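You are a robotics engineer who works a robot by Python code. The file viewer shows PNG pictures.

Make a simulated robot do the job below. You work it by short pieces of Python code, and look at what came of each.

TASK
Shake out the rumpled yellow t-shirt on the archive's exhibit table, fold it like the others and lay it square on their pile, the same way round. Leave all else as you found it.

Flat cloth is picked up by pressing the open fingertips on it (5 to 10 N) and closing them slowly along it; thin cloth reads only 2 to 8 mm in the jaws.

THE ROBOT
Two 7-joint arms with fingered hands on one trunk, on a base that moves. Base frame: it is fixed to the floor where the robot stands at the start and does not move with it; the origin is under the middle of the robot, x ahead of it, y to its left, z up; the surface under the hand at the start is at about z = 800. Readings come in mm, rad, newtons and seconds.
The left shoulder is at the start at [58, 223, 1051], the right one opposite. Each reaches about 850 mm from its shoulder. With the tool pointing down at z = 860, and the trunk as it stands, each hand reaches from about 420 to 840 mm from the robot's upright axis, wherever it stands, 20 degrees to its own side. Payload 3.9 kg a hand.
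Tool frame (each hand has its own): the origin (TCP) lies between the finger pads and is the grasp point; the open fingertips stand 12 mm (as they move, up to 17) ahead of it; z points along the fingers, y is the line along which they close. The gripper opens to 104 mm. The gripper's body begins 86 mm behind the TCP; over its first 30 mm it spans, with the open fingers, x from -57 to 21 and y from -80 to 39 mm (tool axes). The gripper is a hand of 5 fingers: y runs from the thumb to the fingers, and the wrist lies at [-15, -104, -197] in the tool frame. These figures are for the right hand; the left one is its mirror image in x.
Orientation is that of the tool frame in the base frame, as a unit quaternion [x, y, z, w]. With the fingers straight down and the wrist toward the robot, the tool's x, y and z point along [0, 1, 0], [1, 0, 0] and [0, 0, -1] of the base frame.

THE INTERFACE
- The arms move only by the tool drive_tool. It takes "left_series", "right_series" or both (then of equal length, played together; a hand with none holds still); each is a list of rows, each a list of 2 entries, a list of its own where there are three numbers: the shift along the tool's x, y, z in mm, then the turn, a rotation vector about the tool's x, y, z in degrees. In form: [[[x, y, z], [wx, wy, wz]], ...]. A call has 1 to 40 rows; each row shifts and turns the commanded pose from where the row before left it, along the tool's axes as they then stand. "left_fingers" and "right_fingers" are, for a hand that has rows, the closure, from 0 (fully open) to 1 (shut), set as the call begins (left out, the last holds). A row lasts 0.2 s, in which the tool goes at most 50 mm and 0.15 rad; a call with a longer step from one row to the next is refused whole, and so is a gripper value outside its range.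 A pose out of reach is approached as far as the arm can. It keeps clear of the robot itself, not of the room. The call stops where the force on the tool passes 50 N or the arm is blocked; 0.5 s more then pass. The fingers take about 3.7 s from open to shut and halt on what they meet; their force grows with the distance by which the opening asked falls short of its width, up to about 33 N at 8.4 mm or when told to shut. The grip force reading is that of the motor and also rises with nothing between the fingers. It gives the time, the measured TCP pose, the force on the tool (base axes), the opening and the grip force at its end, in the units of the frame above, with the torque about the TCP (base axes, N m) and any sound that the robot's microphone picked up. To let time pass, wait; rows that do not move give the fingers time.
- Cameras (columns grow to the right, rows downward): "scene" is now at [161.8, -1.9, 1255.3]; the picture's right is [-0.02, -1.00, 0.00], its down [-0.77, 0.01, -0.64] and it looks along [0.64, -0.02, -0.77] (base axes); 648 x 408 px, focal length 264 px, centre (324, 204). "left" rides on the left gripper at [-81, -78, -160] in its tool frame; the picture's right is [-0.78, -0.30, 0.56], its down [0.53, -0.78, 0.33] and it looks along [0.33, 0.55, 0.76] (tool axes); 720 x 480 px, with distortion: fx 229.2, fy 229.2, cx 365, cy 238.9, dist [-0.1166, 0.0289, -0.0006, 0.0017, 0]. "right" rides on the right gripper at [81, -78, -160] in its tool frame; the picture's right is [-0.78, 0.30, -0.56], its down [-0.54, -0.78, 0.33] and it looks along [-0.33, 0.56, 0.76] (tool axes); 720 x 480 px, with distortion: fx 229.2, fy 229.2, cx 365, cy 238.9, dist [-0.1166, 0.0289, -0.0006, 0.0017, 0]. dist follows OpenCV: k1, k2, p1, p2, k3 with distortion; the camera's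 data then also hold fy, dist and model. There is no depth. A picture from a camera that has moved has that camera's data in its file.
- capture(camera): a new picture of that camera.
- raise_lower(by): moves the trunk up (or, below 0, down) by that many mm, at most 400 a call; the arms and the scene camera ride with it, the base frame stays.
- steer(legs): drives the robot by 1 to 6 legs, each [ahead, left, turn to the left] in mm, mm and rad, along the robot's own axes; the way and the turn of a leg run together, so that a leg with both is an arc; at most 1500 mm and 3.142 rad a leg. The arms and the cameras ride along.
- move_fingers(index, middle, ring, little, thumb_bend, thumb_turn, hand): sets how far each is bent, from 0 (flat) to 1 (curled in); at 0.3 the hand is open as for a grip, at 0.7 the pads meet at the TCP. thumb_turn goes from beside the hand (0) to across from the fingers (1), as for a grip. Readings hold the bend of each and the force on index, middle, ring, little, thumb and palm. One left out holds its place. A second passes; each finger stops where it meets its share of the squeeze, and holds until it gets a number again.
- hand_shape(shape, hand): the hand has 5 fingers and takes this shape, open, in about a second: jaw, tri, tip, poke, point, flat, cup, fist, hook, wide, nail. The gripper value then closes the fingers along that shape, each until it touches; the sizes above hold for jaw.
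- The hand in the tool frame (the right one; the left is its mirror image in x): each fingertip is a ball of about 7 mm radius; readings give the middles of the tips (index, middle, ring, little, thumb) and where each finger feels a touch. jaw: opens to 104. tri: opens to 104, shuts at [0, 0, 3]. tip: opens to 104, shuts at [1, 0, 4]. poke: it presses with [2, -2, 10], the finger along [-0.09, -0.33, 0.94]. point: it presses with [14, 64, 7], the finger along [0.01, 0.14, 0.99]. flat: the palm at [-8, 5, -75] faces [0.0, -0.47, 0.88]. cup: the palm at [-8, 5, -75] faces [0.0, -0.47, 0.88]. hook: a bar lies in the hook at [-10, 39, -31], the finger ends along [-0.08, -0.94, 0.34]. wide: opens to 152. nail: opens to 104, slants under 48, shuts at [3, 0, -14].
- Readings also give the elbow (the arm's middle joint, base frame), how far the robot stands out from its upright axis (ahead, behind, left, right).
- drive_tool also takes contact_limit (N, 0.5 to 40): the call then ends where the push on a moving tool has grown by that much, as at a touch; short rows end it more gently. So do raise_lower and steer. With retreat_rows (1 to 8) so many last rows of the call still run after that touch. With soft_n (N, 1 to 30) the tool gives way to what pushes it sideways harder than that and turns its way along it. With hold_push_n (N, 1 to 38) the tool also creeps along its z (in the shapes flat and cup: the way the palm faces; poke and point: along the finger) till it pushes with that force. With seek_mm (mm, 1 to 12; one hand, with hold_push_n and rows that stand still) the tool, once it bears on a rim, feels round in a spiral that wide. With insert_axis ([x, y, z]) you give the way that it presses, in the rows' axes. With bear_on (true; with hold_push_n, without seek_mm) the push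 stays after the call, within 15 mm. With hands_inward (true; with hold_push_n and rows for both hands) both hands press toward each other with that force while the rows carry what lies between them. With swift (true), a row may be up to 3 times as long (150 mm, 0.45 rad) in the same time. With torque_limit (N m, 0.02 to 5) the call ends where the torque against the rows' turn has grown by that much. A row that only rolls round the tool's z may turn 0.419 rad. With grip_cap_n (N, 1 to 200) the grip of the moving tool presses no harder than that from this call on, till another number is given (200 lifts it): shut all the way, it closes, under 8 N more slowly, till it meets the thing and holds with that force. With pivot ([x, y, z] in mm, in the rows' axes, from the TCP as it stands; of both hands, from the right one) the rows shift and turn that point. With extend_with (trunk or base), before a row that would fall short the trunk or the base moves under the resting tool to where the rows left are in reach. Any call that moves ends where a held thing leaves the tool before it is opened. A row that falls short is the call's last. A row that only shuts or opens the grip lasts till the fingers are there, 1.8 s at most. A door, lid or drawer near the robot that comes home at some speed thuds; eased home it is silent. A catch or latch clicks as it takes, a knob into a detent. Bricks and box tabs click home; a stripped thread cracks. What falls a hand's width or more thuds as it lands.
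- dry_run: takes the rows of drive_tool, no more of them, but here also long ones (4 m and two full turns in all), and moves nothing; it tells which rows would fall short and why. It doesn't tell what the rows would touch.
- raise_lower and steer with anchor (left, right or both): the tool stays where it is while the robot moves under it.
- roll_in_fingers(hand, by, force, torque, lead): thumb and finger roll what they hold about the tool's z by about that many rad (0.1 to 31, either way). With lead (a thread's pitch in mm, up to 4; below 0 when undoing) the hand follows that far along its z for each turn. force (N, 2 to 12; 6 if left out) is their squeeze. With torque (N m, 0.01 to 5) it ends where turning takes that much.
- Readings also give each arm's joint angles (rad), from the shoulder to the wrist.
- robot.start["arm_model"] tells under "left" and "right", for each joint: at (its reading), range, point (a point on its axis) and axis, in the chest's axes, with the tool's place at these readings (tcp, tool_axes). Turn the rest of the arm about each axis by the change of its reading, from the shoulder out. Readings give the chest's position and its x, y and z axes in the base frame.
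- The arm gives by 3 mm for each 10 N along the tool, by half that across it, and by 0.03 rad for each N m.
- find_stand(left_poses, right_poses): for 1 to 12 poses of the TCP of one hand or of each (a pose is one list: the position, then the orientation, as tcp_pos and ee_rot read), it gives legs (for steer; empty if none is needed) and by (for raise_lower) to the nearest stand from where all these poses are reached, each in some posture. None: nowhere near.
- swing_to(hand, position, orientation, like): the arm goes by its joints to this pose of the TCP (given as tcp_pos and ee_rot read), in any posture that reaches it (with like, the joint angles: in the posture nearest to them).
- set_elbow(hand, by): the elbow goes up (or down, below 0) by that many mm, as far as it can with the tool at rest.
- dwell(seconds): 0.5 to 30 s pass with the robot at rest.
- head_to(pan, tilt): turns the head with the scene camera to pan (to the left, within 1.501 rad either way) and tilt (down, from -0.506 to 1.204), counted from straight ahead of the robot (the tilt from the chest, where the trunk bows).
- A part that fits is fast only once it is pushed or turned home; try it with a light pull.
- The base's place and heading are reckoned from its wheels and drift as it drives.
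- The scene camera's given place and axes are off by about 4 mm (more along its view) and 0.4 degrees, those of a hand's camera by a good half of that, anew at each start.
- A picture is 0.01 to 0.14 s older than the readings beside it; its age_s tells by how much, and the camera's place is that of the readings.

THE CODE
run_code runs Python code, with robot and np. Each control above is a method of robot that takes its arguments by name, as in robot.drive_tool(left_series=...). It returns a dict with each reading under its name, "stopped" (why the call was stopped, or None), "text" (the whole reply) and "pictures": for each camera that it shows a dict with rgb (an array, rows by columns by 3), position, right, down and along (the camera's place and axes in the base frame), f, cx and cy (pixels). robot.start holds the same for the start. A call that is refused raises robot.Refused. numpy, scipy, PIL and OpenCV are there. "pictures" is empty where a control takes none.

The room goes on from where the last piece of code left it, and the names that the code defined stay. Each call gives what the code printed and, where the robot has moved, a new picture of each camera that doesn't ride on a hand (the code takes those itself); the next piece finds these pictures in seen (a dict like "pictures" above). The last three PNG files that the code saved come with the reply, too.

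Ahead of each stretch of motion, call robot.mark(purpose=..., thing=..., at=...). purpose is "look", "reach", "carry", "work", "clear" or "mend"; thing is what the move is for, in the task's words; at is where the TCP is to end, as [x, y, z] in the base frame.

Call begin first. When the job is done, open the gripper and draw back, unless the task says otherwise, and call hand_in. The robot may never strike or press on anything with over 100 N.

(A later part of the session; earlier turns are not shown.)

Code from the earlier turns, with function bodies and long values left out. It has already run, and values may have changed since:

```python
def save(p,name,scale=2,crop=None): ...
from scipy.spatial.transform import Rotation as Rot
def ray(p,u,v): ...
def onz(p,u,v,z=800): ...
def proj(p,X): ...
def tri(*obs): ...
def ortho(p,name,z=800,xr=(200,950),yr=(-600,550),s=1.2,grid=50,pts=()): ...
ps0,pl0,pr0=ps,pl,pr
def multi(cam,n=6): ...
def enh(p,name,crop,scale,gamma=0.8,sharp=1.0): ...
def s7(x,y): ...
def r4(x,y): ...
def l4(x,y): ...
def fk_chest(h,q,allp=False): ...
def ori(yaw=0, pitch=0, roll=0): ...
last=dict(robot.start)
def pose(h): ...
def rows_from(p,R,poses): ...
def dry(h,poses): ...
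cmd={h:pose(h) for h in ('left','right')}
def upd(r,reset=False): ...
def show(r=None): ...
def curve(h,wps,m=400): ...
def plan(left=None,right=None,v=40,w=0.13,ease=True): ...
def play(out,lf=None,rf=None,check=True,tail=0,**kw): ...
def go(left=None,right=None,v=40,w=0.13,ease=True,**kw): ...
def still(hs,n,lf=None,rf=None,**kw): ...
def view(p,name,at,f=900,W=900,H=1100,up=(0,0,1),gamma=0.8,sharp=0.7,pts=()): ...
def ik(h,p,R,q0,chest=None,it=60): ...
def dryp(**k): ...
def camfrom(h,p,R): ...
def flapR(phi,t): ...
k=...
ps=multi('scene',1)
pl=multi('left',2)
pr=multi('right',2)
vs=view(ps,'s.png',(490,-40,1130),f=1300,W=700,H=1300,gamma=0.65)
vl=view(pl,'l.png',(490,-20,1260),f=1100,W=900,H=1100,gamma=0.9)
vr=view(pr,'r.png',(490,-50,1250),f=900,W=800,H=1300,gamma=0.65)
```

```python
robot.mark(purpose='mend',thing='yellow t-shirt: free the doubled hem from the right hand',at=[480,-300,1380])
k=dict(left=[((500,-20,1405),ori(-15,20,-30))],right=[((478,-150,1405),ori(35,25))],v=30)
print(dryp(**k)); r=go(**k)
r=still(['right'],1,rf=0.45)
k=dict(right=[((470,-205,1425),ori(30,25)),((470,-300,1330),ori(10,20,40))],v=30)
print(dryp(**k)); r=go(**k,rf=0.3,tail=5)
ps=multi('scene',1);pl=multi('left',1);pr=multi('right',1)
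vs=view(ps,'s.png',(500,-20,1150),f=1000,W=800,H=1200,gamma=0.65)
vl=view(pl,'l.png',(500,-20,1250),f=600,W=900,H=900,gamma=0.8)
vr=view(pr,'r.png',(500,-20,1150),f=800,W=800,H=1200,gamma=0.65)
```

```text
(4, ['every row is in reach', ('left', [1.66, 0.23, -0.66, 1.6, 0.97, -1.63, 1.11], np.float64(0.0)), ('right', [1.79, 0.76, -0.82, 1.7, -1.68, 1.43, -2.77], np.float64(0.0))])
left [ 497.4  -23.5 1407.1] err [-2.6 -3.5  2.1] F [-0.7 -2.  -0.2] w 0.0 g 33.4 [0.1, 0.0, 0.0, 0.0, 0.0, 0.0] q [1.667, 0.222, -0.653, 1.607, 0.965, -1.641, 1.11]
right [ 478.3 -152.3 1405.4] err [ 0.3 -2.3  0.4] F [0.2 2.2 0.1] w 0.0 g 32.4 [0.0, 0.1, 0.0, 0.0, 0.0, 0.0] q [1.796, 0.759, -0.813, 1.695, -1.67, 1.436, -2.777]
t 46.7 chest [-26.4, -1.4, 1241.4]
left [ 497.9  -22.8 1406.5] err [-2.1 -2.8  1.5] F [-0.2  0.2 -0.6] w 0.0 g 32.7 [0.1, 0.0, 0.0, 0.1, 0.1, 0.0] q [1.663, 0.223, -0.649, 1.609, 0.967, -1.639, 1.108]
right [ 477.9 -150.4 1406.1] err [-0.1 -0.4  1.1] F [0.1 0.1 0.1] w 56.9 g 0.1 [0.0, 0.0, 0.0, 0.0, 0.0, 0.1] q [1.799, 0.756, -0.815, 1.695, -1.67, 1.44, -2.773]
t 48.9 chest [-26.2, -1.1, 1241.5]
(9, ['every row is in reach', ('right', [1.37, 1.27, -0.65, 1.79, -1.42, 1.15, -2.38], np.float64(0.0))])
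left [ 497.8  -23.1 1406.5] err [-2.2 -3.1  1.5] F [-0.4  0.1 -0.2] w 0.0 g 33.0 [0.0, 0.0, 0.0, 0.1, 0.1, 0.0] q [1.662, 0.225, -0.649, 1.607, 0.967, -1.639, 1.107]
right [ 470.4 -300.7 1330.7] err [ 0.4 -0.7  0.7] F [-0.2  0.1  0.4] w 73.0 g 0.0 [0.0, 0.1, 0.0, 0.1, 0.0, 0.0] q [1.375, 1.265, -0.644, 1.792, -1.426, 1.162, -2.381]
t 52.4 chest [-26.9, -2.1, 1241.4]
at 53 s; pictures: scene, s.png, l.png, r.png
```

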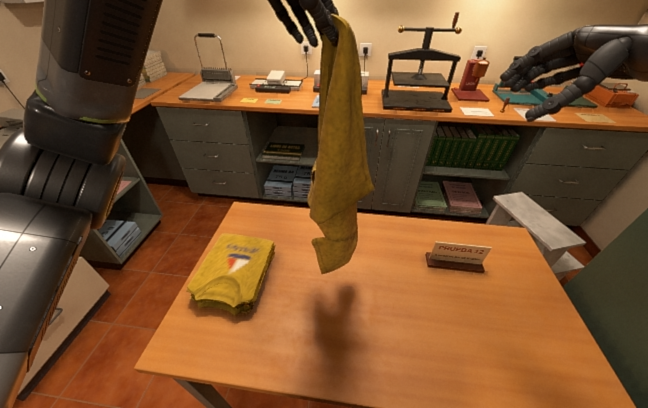

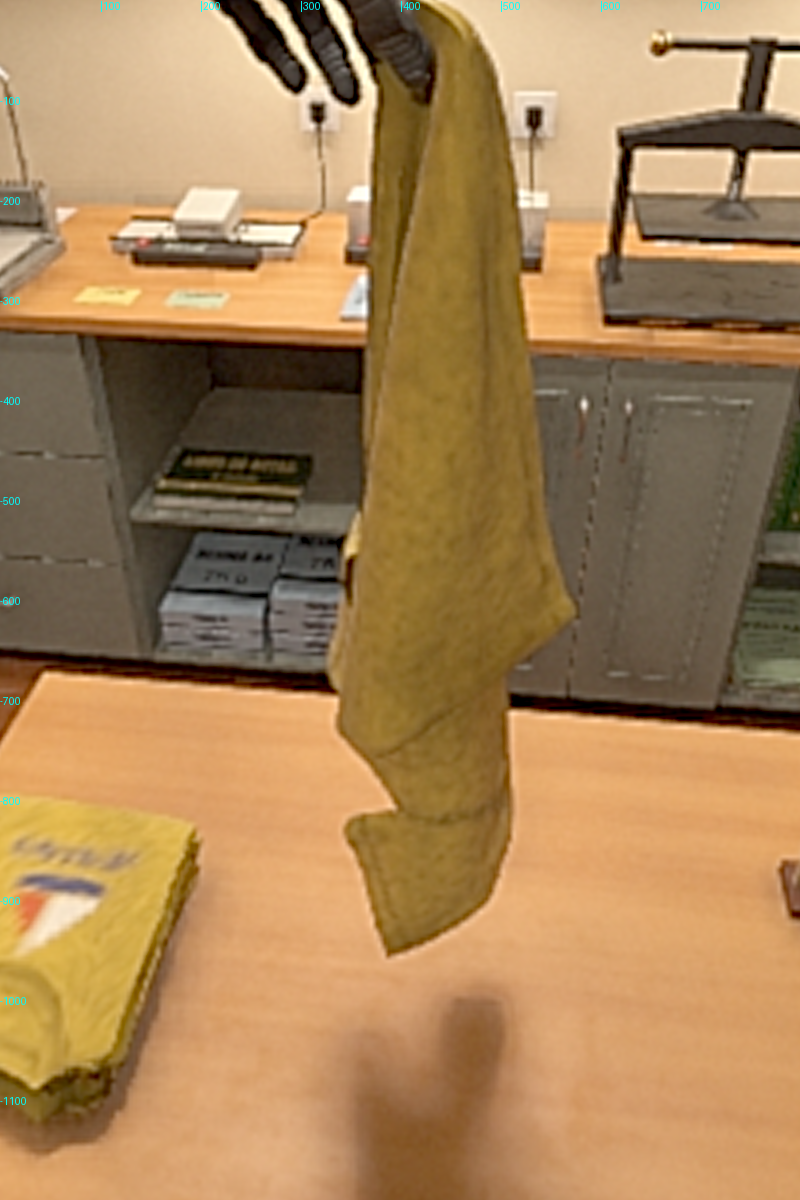

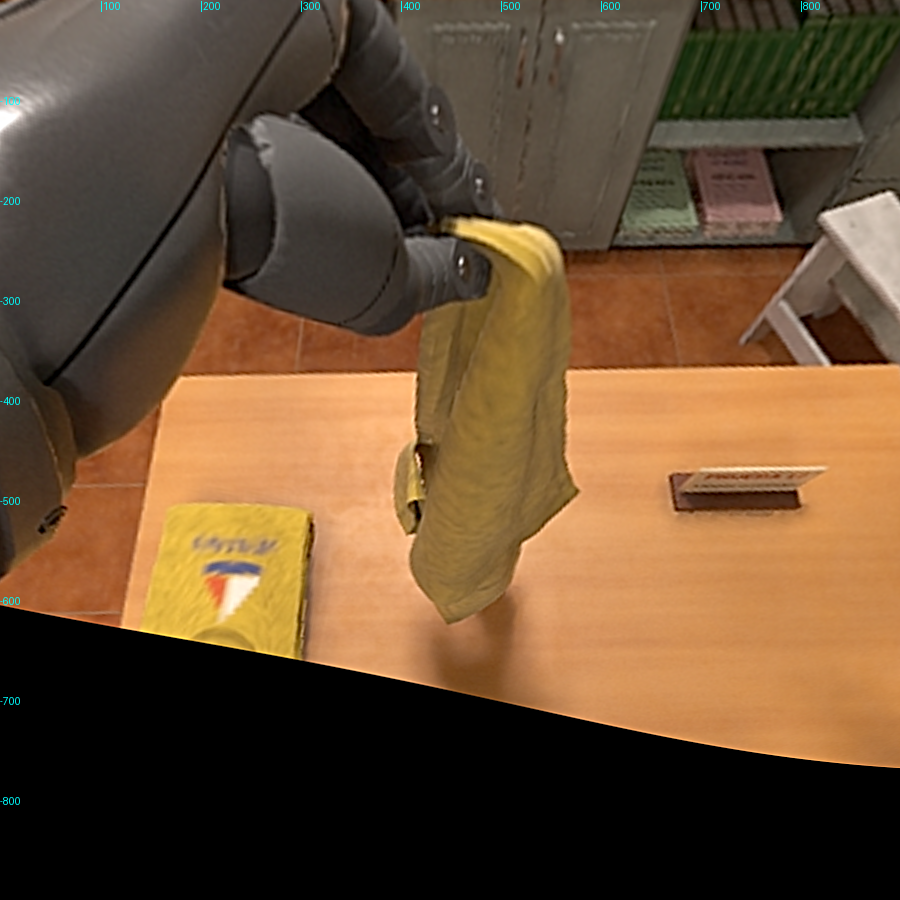

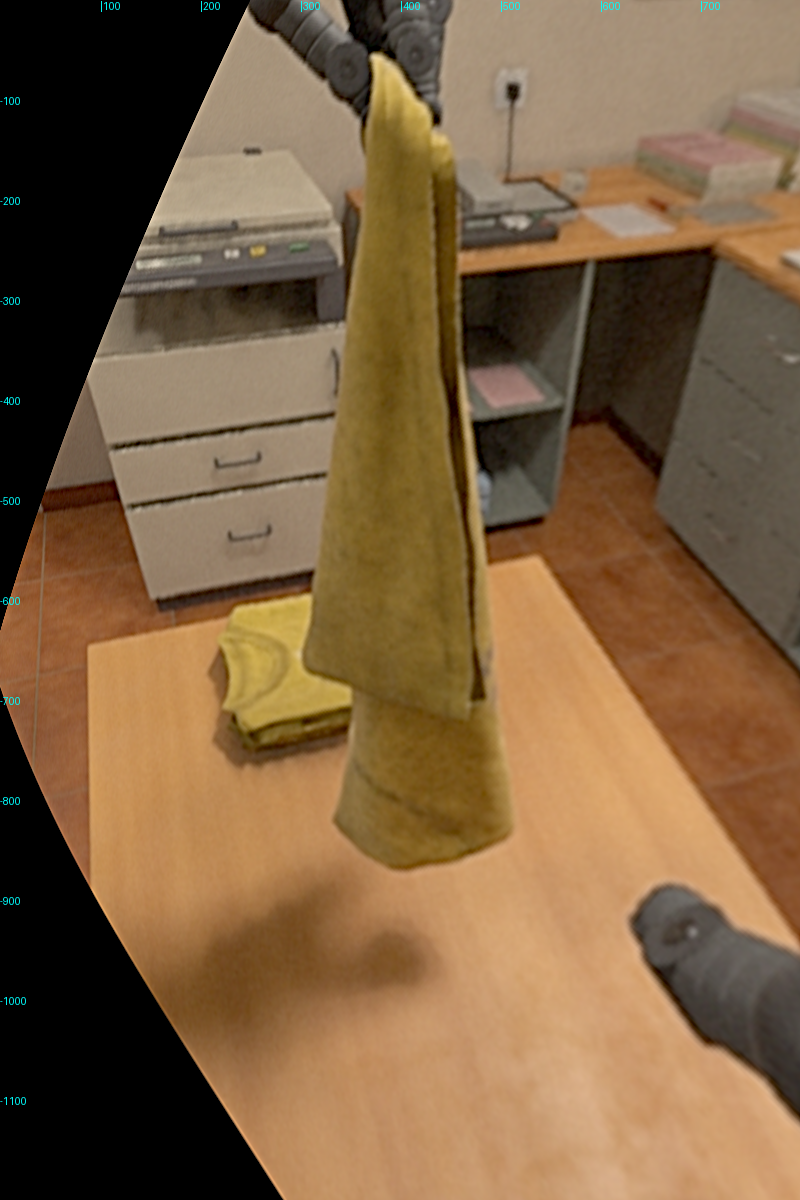

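```python
ps=multi('scene',1);pl=multi('left',1);pr=multi('right',1)
for n,obs in [('WL corner',[(vs,575,612),(vl,578,492),(vr,468,718)]),('near fold',[(vs,380,757),(vl,448,622),(vr,305,668)]),('lowest',[(vs,390,955),(vr,400,868)]),('WR cuff top',[(vs,355,515),(vl,418,445)]),('WR cuff bot',[(vs,335,690),(vl,410,533)])]:
    print(n,tri(*obs))
Lw=[((515,20,1385),ori(-55,10,-20)),((505,10,1230),ori(-85,0,-10)),((470,-90,1020),ori(-100,0,-5)),((410,-220,860),ori(-105,0,0)),((395,-265,828),ori(-105,0,0))]
print(dryp(left=Lw))
qL=np.array(robot.start['left_joint angles']);qR=np.array(robot.start['right_joint angles'])
qf=qR.copy();qf[4]+=np.pi;qf[5]*=-1;qf[6]+=np.pi
for P,o in [((430,-470,1080),(20,0,0)),((400,-260,830),(40,20,0)),((720,-270,815),(60,0,0)),((370,125,815),(90,0,0)),((480,-170,1300),(0,50,0))]:
    print(P,ik('right',P,ori(*o),qf)[0].round(2).tolist(),round(ik('right',P,ori(*o),qf)[1],3),'|',ik('right',P,ori(*o),qR)[0].round(2).tolist(),round(ik('right',P,ori(*o),qR)[1],3))
```

```text
WL corner (array([ 495.9, -112.4, 1143.1]), [0.6, 0.7, 0.3])
near fold (array([ 433.6,   -6.8, 1103.6]), [1.2, 6.0, 6.6])
lowest (array([503.7, -14.9, 827.5]), [3.3, 3.3])
WR cuff top (array([ 536.3,   -0.9, 1180.3]), [3.5, 3.5])
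WR cuff bot (array([ 502.9,   14.2, 1086. ]), [2.2, 2.2])
(24, ["left hand would fall short: row 24 (row 24: the arm would meet the robot's body; short by 8.0 mm and 0.0 rad; the last pose is in reach with the trunk moved by -100.0 mm; with extend_with the robot looks for a place from which the", ('left', [0.97, -0.4, -1.19, 0.57, 1.31, -1.05, -1.07], np.float64(0.083))])
(430, -470, 1080) [1.2, 1.55, -1.07, 1.72, 1.7, -1.06, -0.2] 0.0 | [1.16, 1.54, -1.02, 1.72, -1.45, 1.07, -3.0] 0.343
(400, -260, 830) [0.62, 1.26, -1.34, 1.87, 0.34, -0.03, 0.72] 0.0 | [0.62, 1.26, -1.34, 1.87, -2.8, 0.03, -2.42] 0.0
(720, -270, 815) [1.13, 0.32, -1.07, 0.33, 1.77, -1.06, -1.35] 0.337 | [1.14, 0.32, -1.0, 0.38, -1.44, 1.03, -2.95] 1.666
(370, 125, 815) [1.06, 0.17, -1.62, 1.43, 1.3, -0.76, -0.36] 0.0 | [1.33, 0.1, -1.99, 1.42, -1.57, 0.47, -3.0] 0.442
(480, -170, 1300) [1.58, 0.9, -1.13, 2.37, 0.39, -1.54, 1.26] 0.0 | [1.58, 0.9, -1.13, 2.37, -2.75, 1.54, -1.88] 0.0
at 53 s; pictures: scene
```

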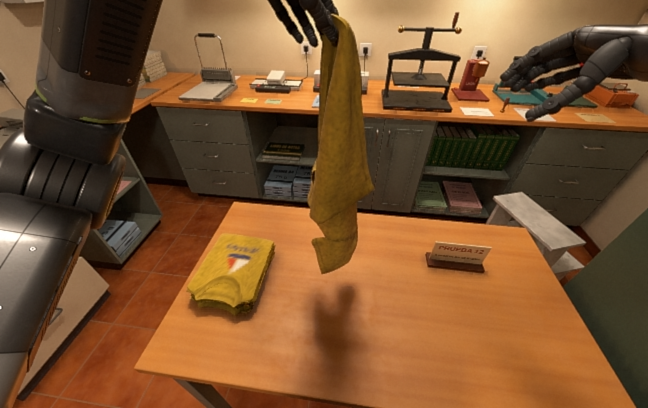

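```python
P=(400,-440,1050);R=ori(25,10,0)
q,e=ik('right',P,R,qf);print(q.round(2).tolist(),e)
C=np.array(last['chest axes']).T; c0=np.array(last['chest position']); q0=np.array(last['right_joint angles'])
for s in np.linspace(0,1,9): print(C@fk_chest('right',q0+s*(q-q0))[0]+c0,end=' ')
robot.mark(purpose='reach',thing='hem corner of the yellow t-shirt, to take it over with the right hand',at=list(P))
r=robot.swing_to(hand='right',position=list(P),orientation=Rot.from_matrix(R).as_quat().tolist(),like=q.tolist()); upd(r); cmd['right']=pose('right'); print(); show(r)
```

```text
[1.12, 1.73, -1.22, 1.92, 1.88, -0.67, -0.39] 1.2388990638053379e-05
[ 467.9 -300.7 1332.6] [ 440.7 -252.9 1368.2] [ 434.8 -253.3 1418.6] [ 460.3 -299.2 1450.1] [ 504.1 -372.  1432.1] [ 537.3 -443.3 1355.2] [ 532.9 -485.3 1239.1] [ 482.3 -482.9 1123.8] [ 400. -440. 1050.] 
left [ 497.2  -23.1 1406.7] err [-2.8 -3.1  1.7] F [-0.1 -0.4 -0.2] w 0.0 g 33.2 [0.1, 0.0, 0.0, 0.0, 0.0, 0.1] q [1.663, 0.225, -0.648, 1.607, 0.967, -1.639, 1.105]
right [ 399.7 -440.  1050. ] err [0. 0. 0.] F [-0.1  0.2  0.3] w 73.0 g 0.0 [0.0, 0.0, 0.1, 0.0, 0.0, 0.1] q [1.063, 1.742, -1.173, 1.927, 1.895, -0.653, -0.393]
t 58.6 chest [-27.5, -2.4, 1241.0]
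at 59 s; pictures: scene
```

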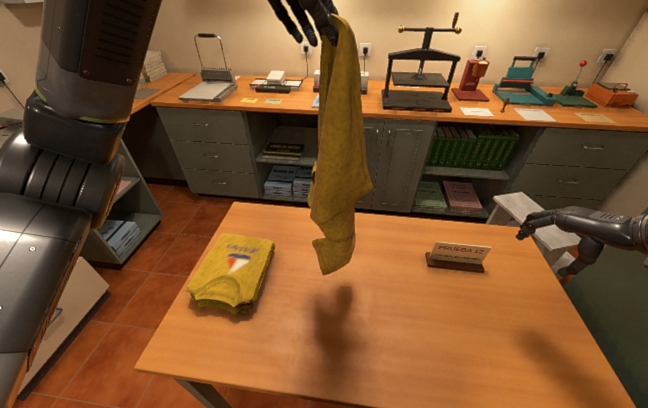

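```python
for P,o in [((505,30,1400),(-90,5,-10)),((480,30,1400),(-90,10,-20)),((480,30,1400),(-95,0,0))]:
    print(dryp(left=[(P,ori(*o))],w=0.11))
```

```text
(14, ['every row is in reach', ('left', [2.01, -0.01, -0.58, 0.33, 1.56, -2.01, -0.76], np.float64(0.042))])
(13, ['every row is in reach', ('left', [2.06, -0.05, -0.62, 0.13, 1.72, -2.01, -0.72], np.float64(0.041))])
(15, ['every row is in reach', ('left', [1.98, 0.03, -0.67, 0.58, 1.62, -2.01, -0.77], np.float64(0.001))])
at 59 s; pictures: scene
```

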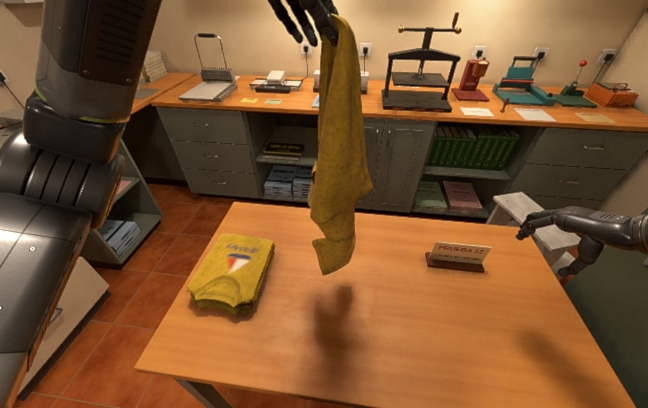

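```python
robot.mark(purpose='carry',thing='yellow t-shirt, hem laid down to change hands',at=[400,-235,828])
r=go(left=[((485,30,1395),ori(-88,8,-10))],w=0.10,tail=4)
ps=multi('scene',1);pl=multi('left',1);pr=multi('right',1)
vs=view(ps,'s.png',(490,20,1130),f=1000,W=800,H=1200,gamma=0.65)
vr=view(pr,'r.png',(490,20,1100),f=900,W=800,H=1200,gamma=0.65)
```

```text
left [ 482.7   28.6 1397.2] err [-2.3 -1.4  2.2] F [-0.2  0.  -1. ] w 0.0 g 33.2 [0.0, 0.1, 0.0, 0.0, 0.1, 0.0] q [1.962, 0.126, -0.857, 0.614, 1.927, -1.876, -0.579]
right [ 400.  -439.9 1050. ] err [0.3 0.1 0. ] F [0.  0.2 0.3] w 73.0 g 0.0 [0.0, 0.0, 0.0, 0.0, 0.0, 0.0] q [1.065, 1.742, -1.173, 1.927, 1.895, -0.653, -0.393]
t 63.0 chest [-27.2, -2.4, 1240.8]
at 64 s; pictures: scene, s.png, r.png
```

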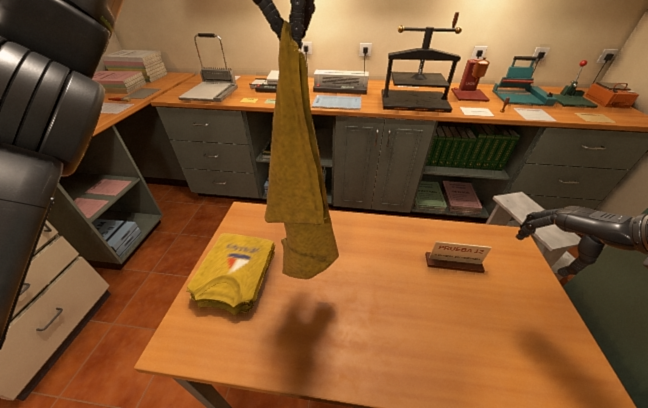

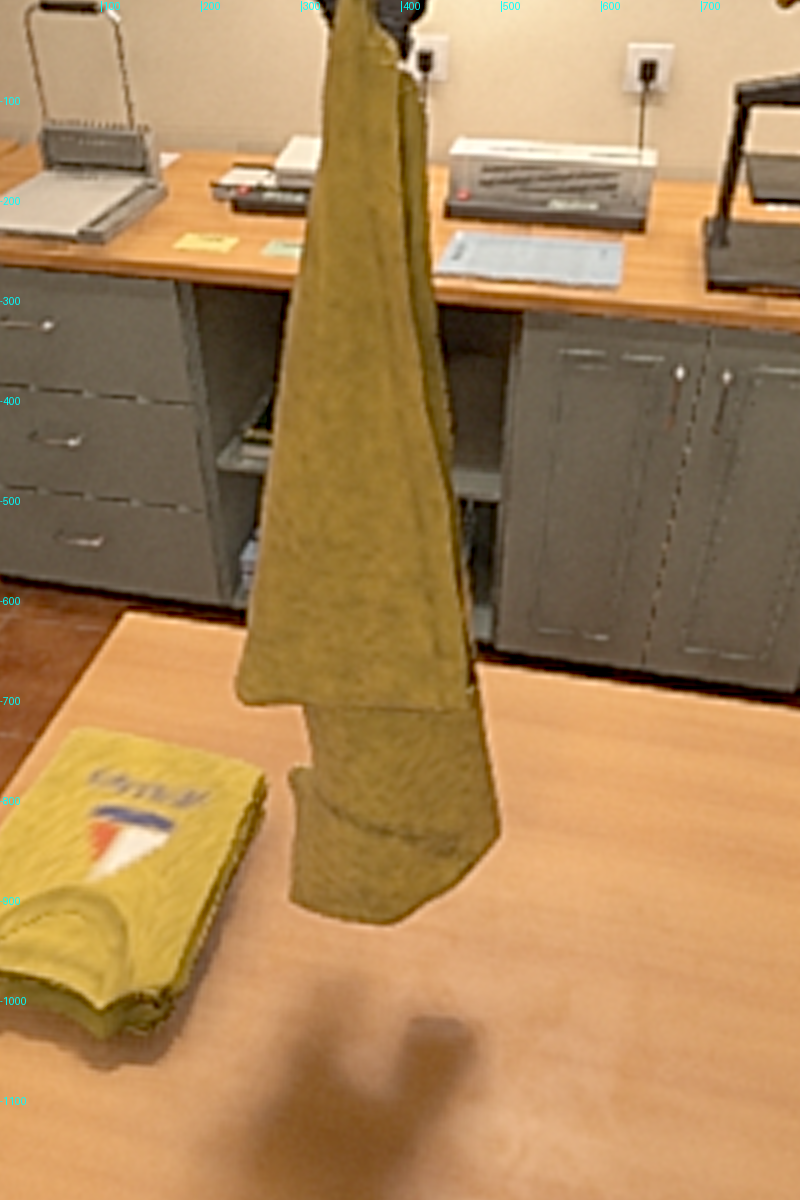

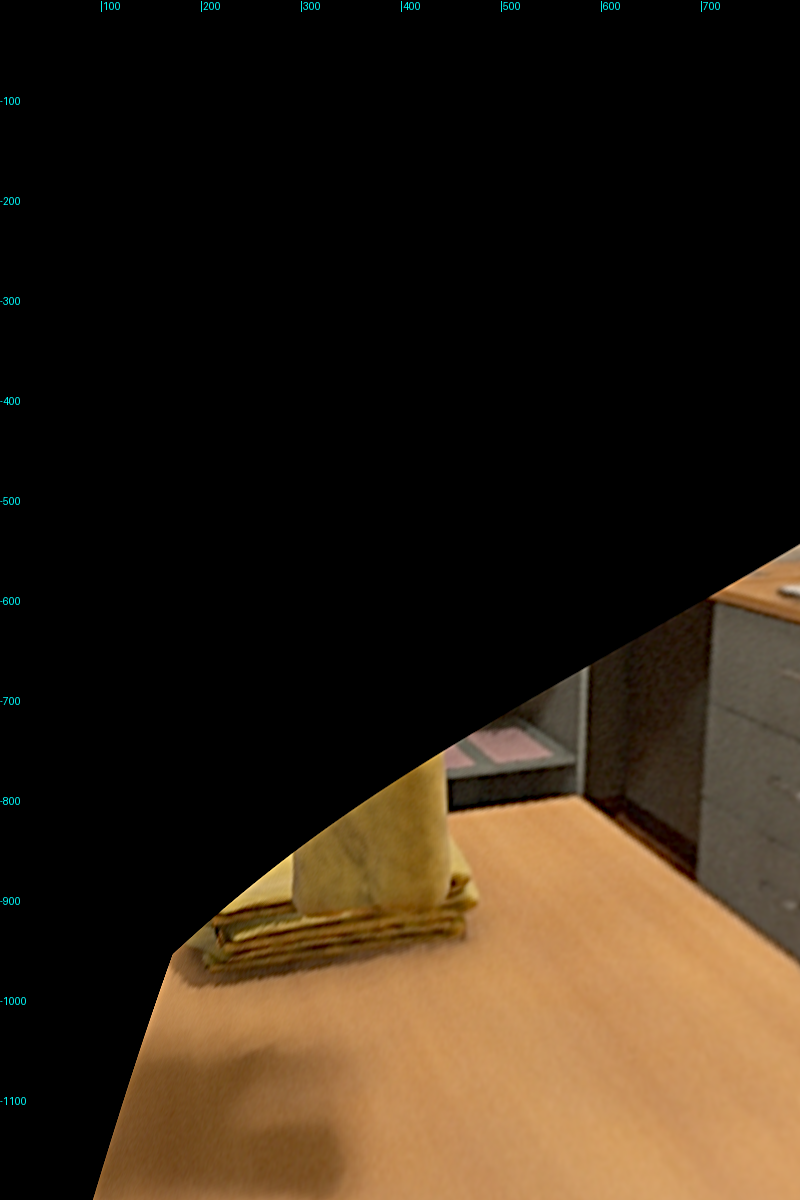

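```python
Lw=[((500,5,1290),ori(-92,5,-8)),((505,-15,1180),ori(-95,0,-5)),((475,-95,990),ori(-98,0,0)),((425,-195,865),ori(-100,-5,0)),((408,-238,830),ori(-100,-10,0))]
print(dryp(left=Lw,v=32))
r=go(left=Lw,v=32,tail=1)
ps=multi('scene',2);pl=multi('left',1);pr=multi('right',2)
ortho(ps,'s.png',z=810,xr=(250,750),yr=(-380,250),s=2)
ortho(pr,'r.png',z=810,xr=(250,750),yr=(-380,250),s=2)
save(pl,'l.png',1.6)
```

```text
(21, ['every row is in reach', ('left', [1.07, -0.4, -1.4, 0.62, 1.35, -1.06, -0.83], np.float64(0.012))])
left [ 406.7 -238.4  831.4] err [-1.3 -0.4  1.4] F [-0.2  0.4 -0.1] w 0.0 g 33.4 [0.0, 0.0, 0.0, 0.1, 0.0, 0.1] q [1.18, -0.386, -1.672, 0.661, 1.641, -0.956, -0.794]
right [ 399.7 -439.4 1050.3] err [0.  0.6 0.3] F [-0.1  0.2  0.3] w 73.0 g 0.1 [0.0, 0.0, 0.1, 0.0, 0.0, 0.0] q [1.063, 1.74, -1.171, 1.932, 1.887, -0.651, -0.384]
t 71.2 chest [-27.6, -3.8, 1241.6]
at 71 s; pictures: scene, s.png, r.png, l.png
```

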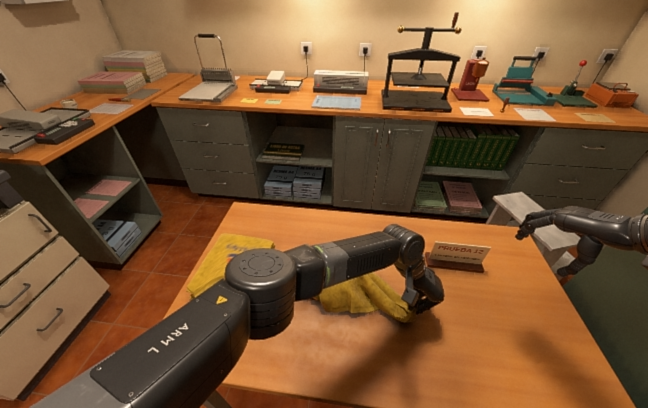

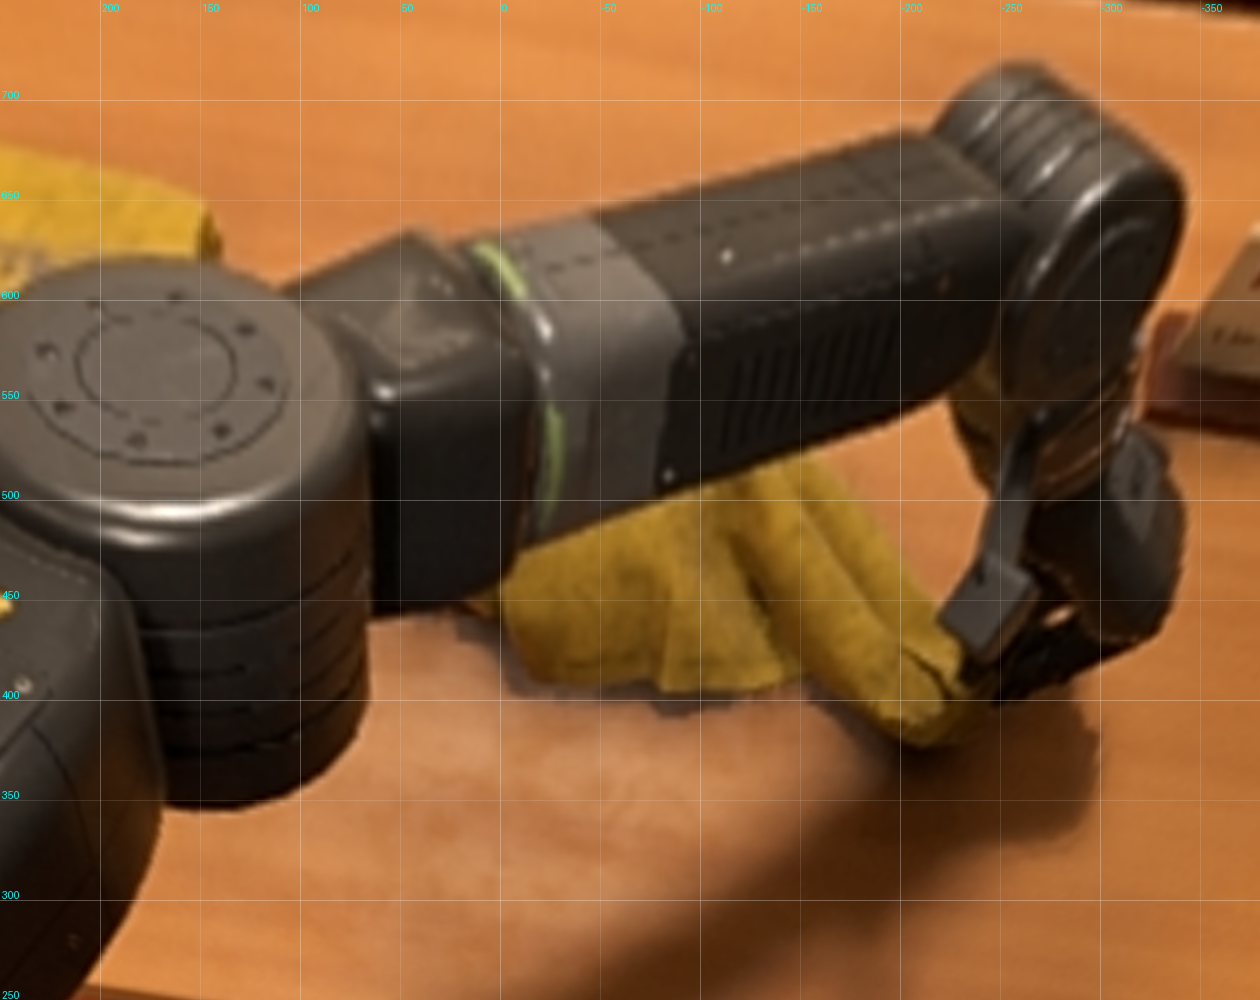

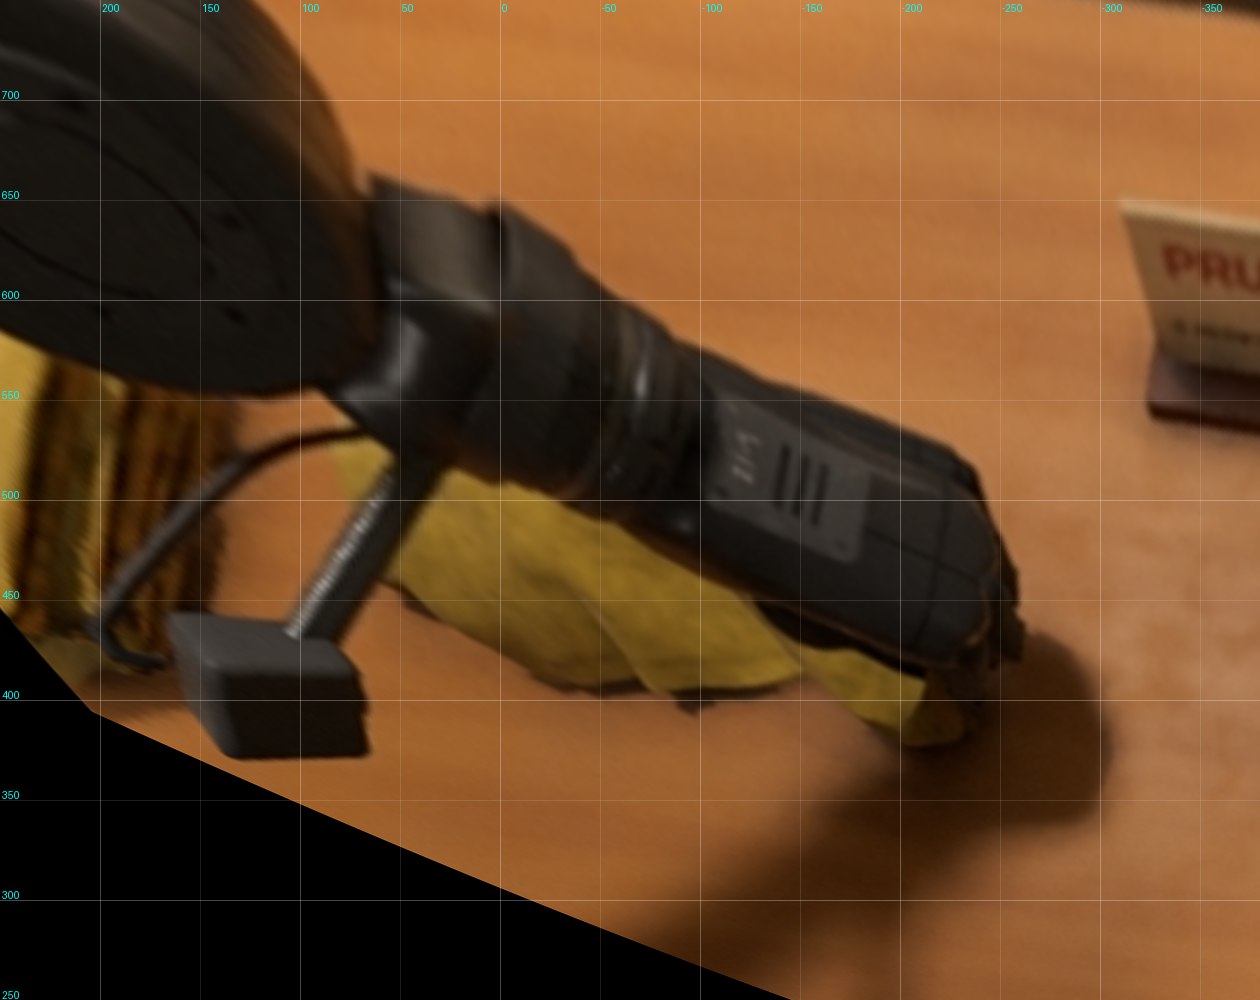

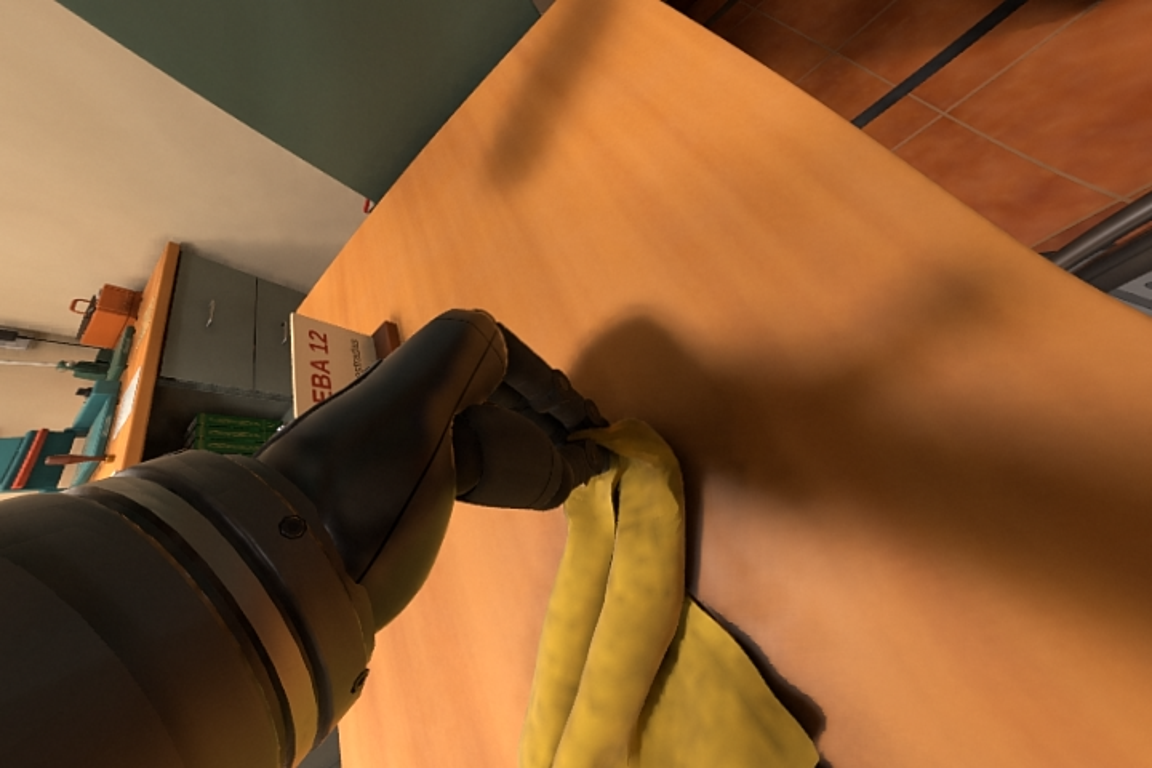

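```python
robot.mark(purpose='clear',thing='hem corner of the yellow t-shirt',at=[420,110,990])
r=still(['left'],1,lf=0.55)
k=dict(left=[((410,-235,900),ori(-98,-8,0)),((420,-80,980),ori(-75,0,0)),((420,110,990),ori(-45,10,0))])
print(dryp(**k)); r=go(**k,lf=0.5)
ps=multi('scene',3);pl=multi('left',3);pr=multi('right',3)
ortho(ps,'s.png',z=810,xr=(300,700),yr=(-320,200),s=2.5)
ortho(pr,'r.png',z=810,xr=(300,700),yr=(-320,200),s=2.5)
ortho(pl,'l.png',z=810,xr=(300,700),yr=(-320,200),s=2.5)
```

```text
left [ 406.3 -238.7  831.2] err [-1.7 -0.7  1.2] F [-0.5  0.4 -0.1] w 45.9 g 0.0 [0.0, 0.0, 0.0, 0.0, 0.0, 0.0] q [1.18, -0.386, -1.672, 0.661, 1.641, -0.956, -0.794]
right [ 399.6 -440.2 1050.1] err [-0.1 -0.2  0.1] F [-0.1  0.   0.2] w 73.0 g 0.1 [0.0, 0.0, 0.1, 0.0, 0.0, 0.0] q [1.063, 1.74, -1.171, 1.93, 1.888, -0.651, -0.386]
t 72.2 chest [-27.8, -4.1, 1241.6]
(13, ['every row is in reach', ('left', [1.39, 1.01, -1.63, 2.16, 0.94, -0.71, 0.6], np.float64(0.0))])
left [418.7 108.8 992. ] err [-1.3 -1.2  2. ] F [-0.6  0.  -0.1] w 51.1 g 0.1 [0.0, 0.1, 0.0, 0.0, 0.0, 0.0] q [1.272, 1.0, -1.478, 2.176, 0.942, -0.787, 0.559]
right [ 399.2 -439.7 1050.3] err [-0.5  0.3  0.3] F [-0.1  0.1  0.2] w 73.0 g 0.0 [0.0, 0.1, 0.0, 0.0, 0.0, 0.0] q [1.065, 1.74, -1.176, 1.923, 1.901, -0.651, -0.4]
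t 76.4 chest [-28.3, -1.2, 1241.4]
at 76 s; pictures: scene, s.png, r.png, l.png
```

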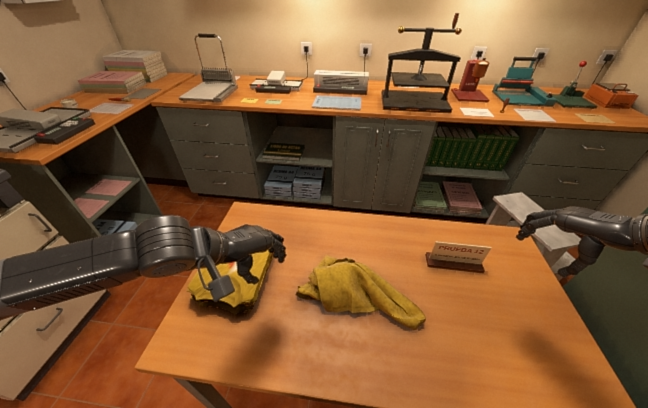

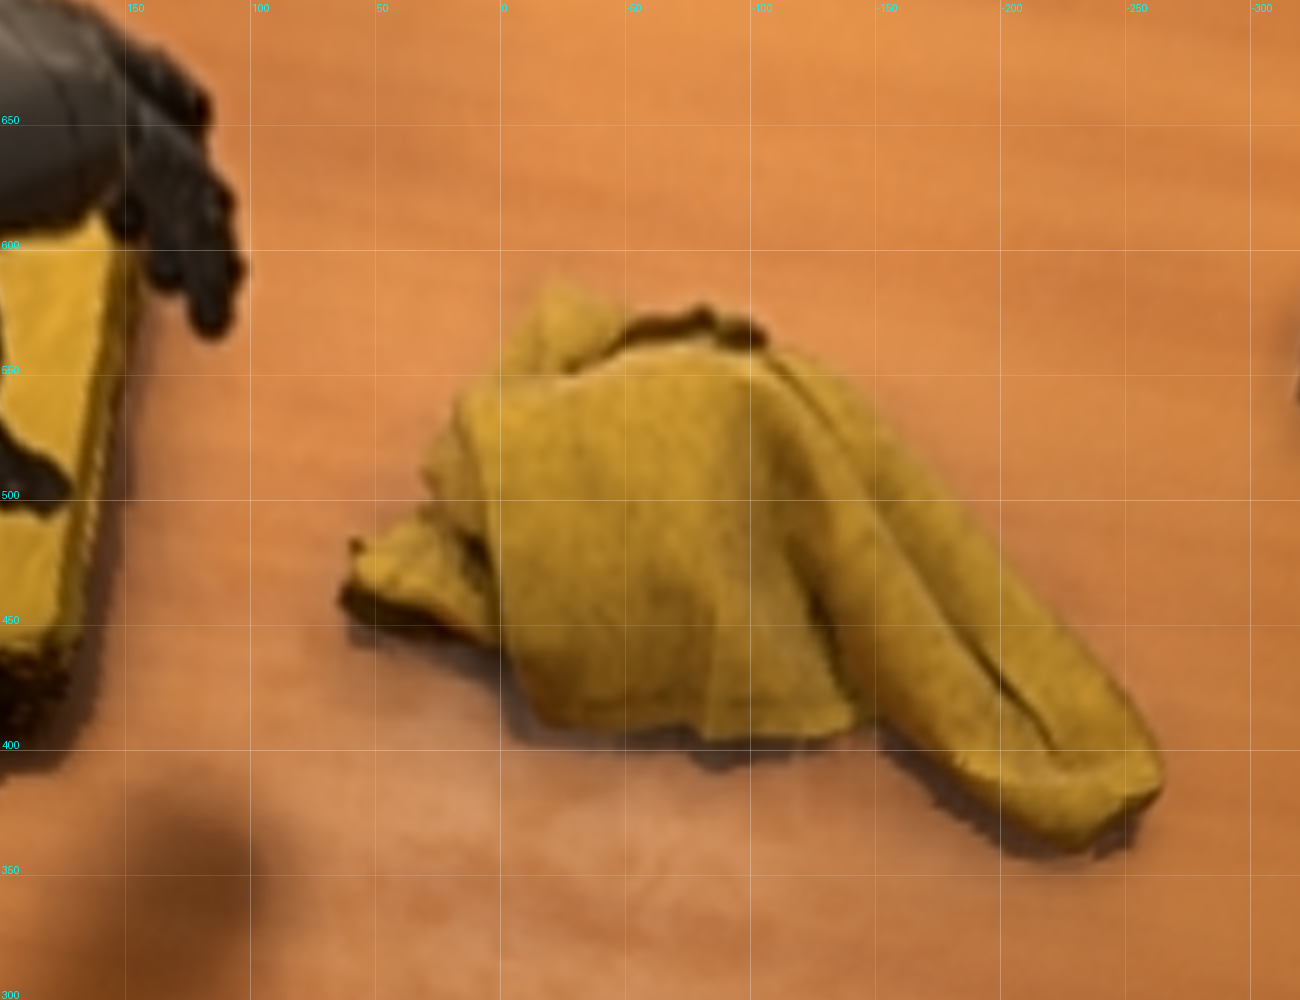

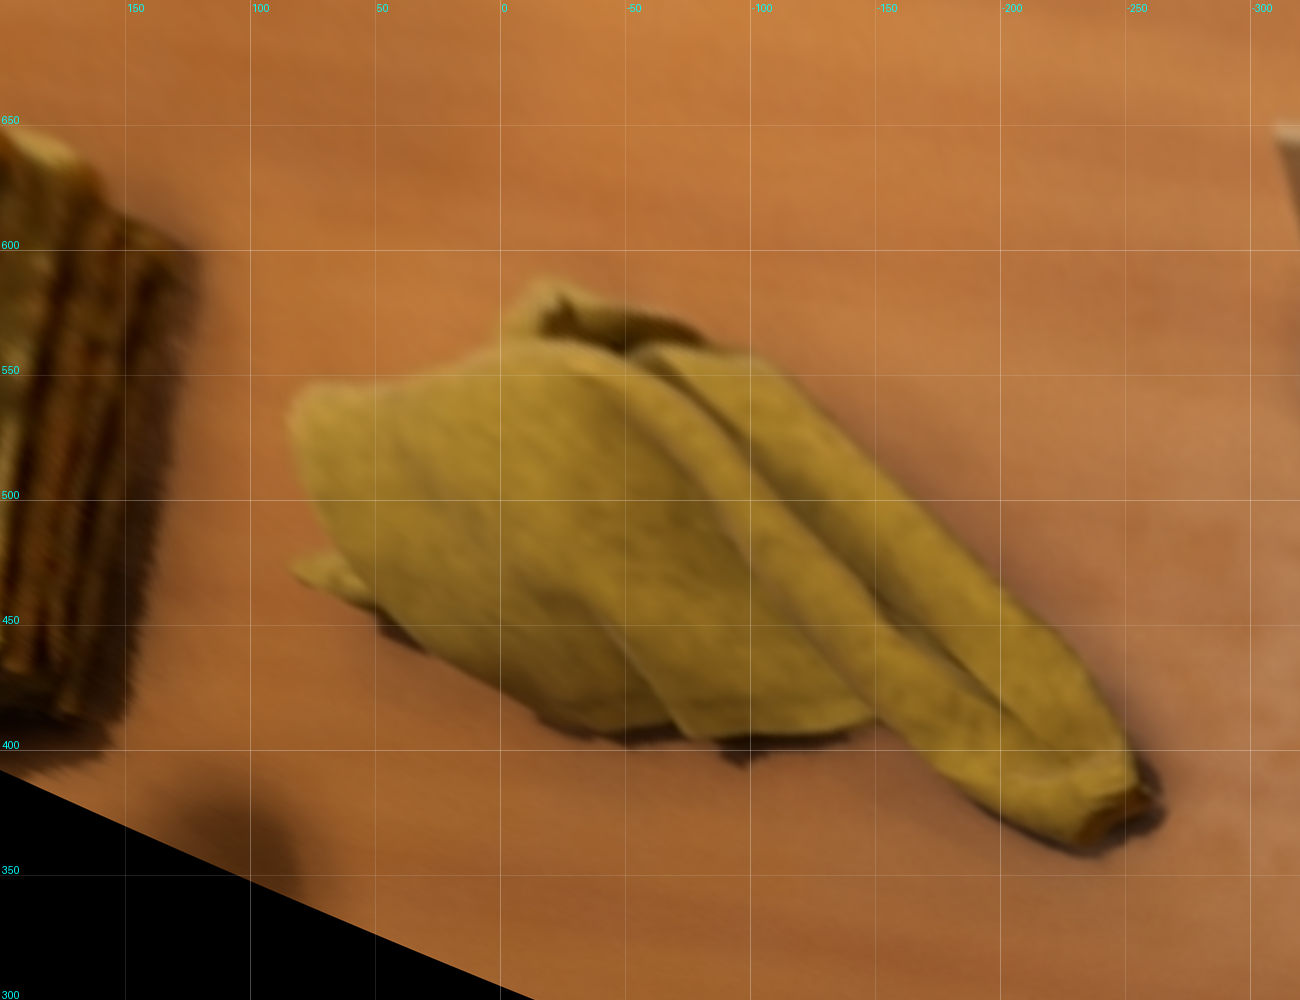

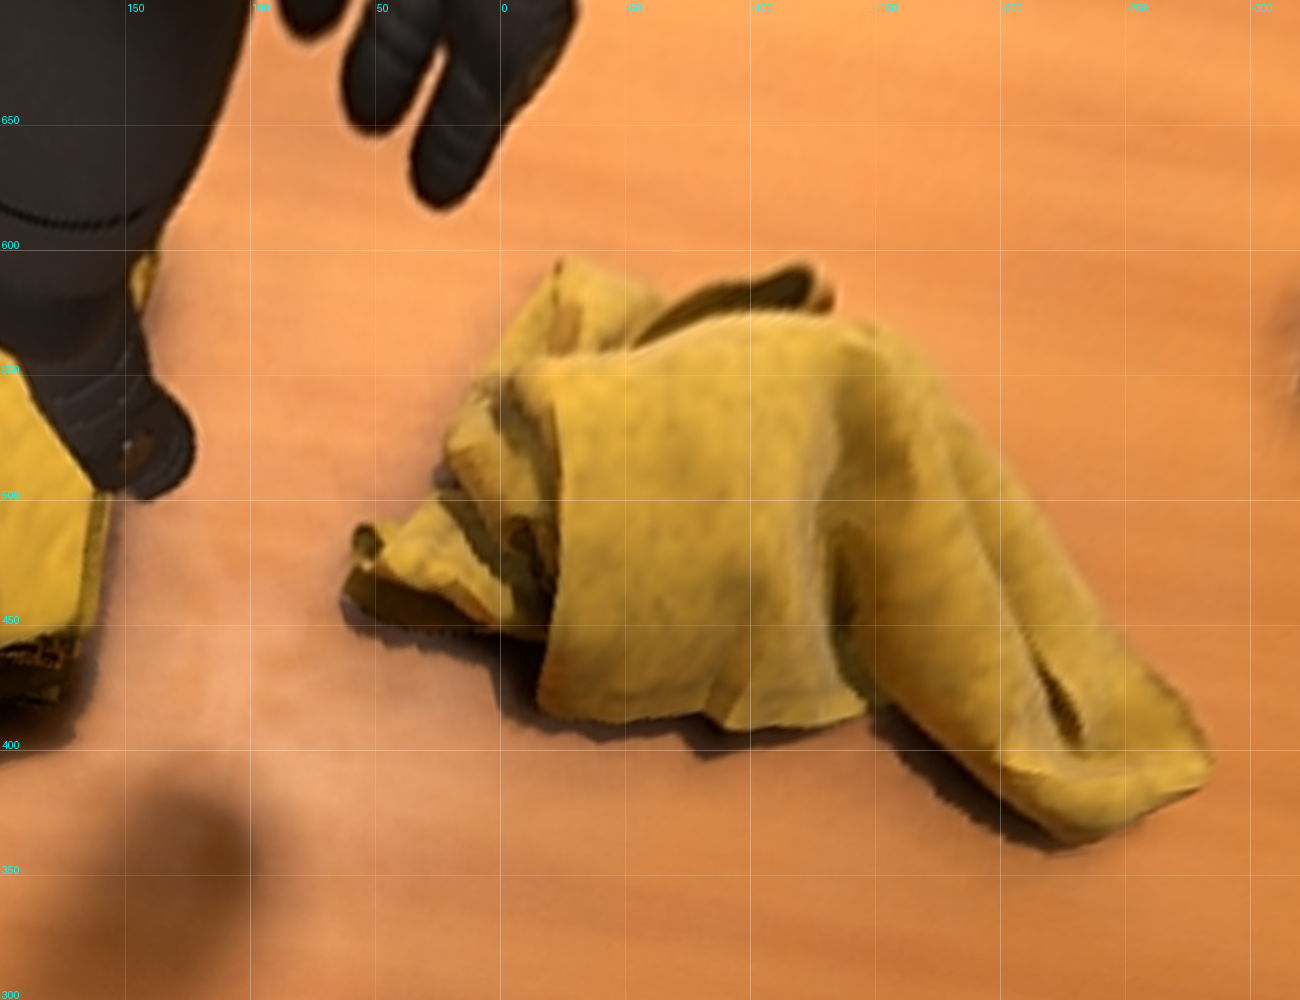

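```python
robot.mark(purpose='reach',thing='both hem corners of the yellow t-shirt',at=[375,-262,885])
k=dict(left=[((400,30,935),ori(-32,15,0)),((395,-15,880),ori(-25,20,0))],right=[((375,-330,960),ori(30,10,0)),((365,-270,890),ori(35,10,0))],v=35)
print(dryp(**k)); r=go(**k,rf=0.5)
psA,plA,prA=ps,pl,pr
ps=multi('scene',1);pl=multi('left',3);pr=multi('right',3)
vl=view(pl,'l.png',(425,-30,815),f=1100,W=1000,H=900,gamma=0.7)
vr=view(pr,'r.png',(390,-240,815),f=1200,W=1000,H=900,gamma=0.6)
vrA=view(prA,'rA.png',(390,-240,815),f=2200,W=1000,H=900,gamma=0.6)
```

```text
(8, ['every row is in reach', ('left', [0.8, 0.53, -1.51, 2.07, -0.1, -1.17, 1.27], np.float64(0.0)), ('right', [0.79, 1.43, -1.38, 2.15, 0.73, -0.37, 0.52], np.float64(0.0))])
left [394.1 -15.8 881.6] err [-0.9 -0.8  1.6] F [-0.2 -0.3  0. ] w 51.1 g 0.1 [0.0, 0.0, 0.0, 0.1, 0.0, 0.1] q [0.794, 0.527, -1.506, 2.084, -0.112, -1.189, 1.262]
right [ 365.7 -270.8  890.5] err [ 0.7 -0.8  0.5] F [-0.3  0.1  0.4] w 51.8 g 0.0 [0.1, 0.0, 0.0, 0.1, 0.0, 0.0] q [0.773, 1.431, -1.358, 2.154, 0.742, -0.372, 0.504]
t 79.2 chest [-28.2, -1.6, 1241.0]
at 79 s; pictures: scene, l.png, r.png, rA.png
```

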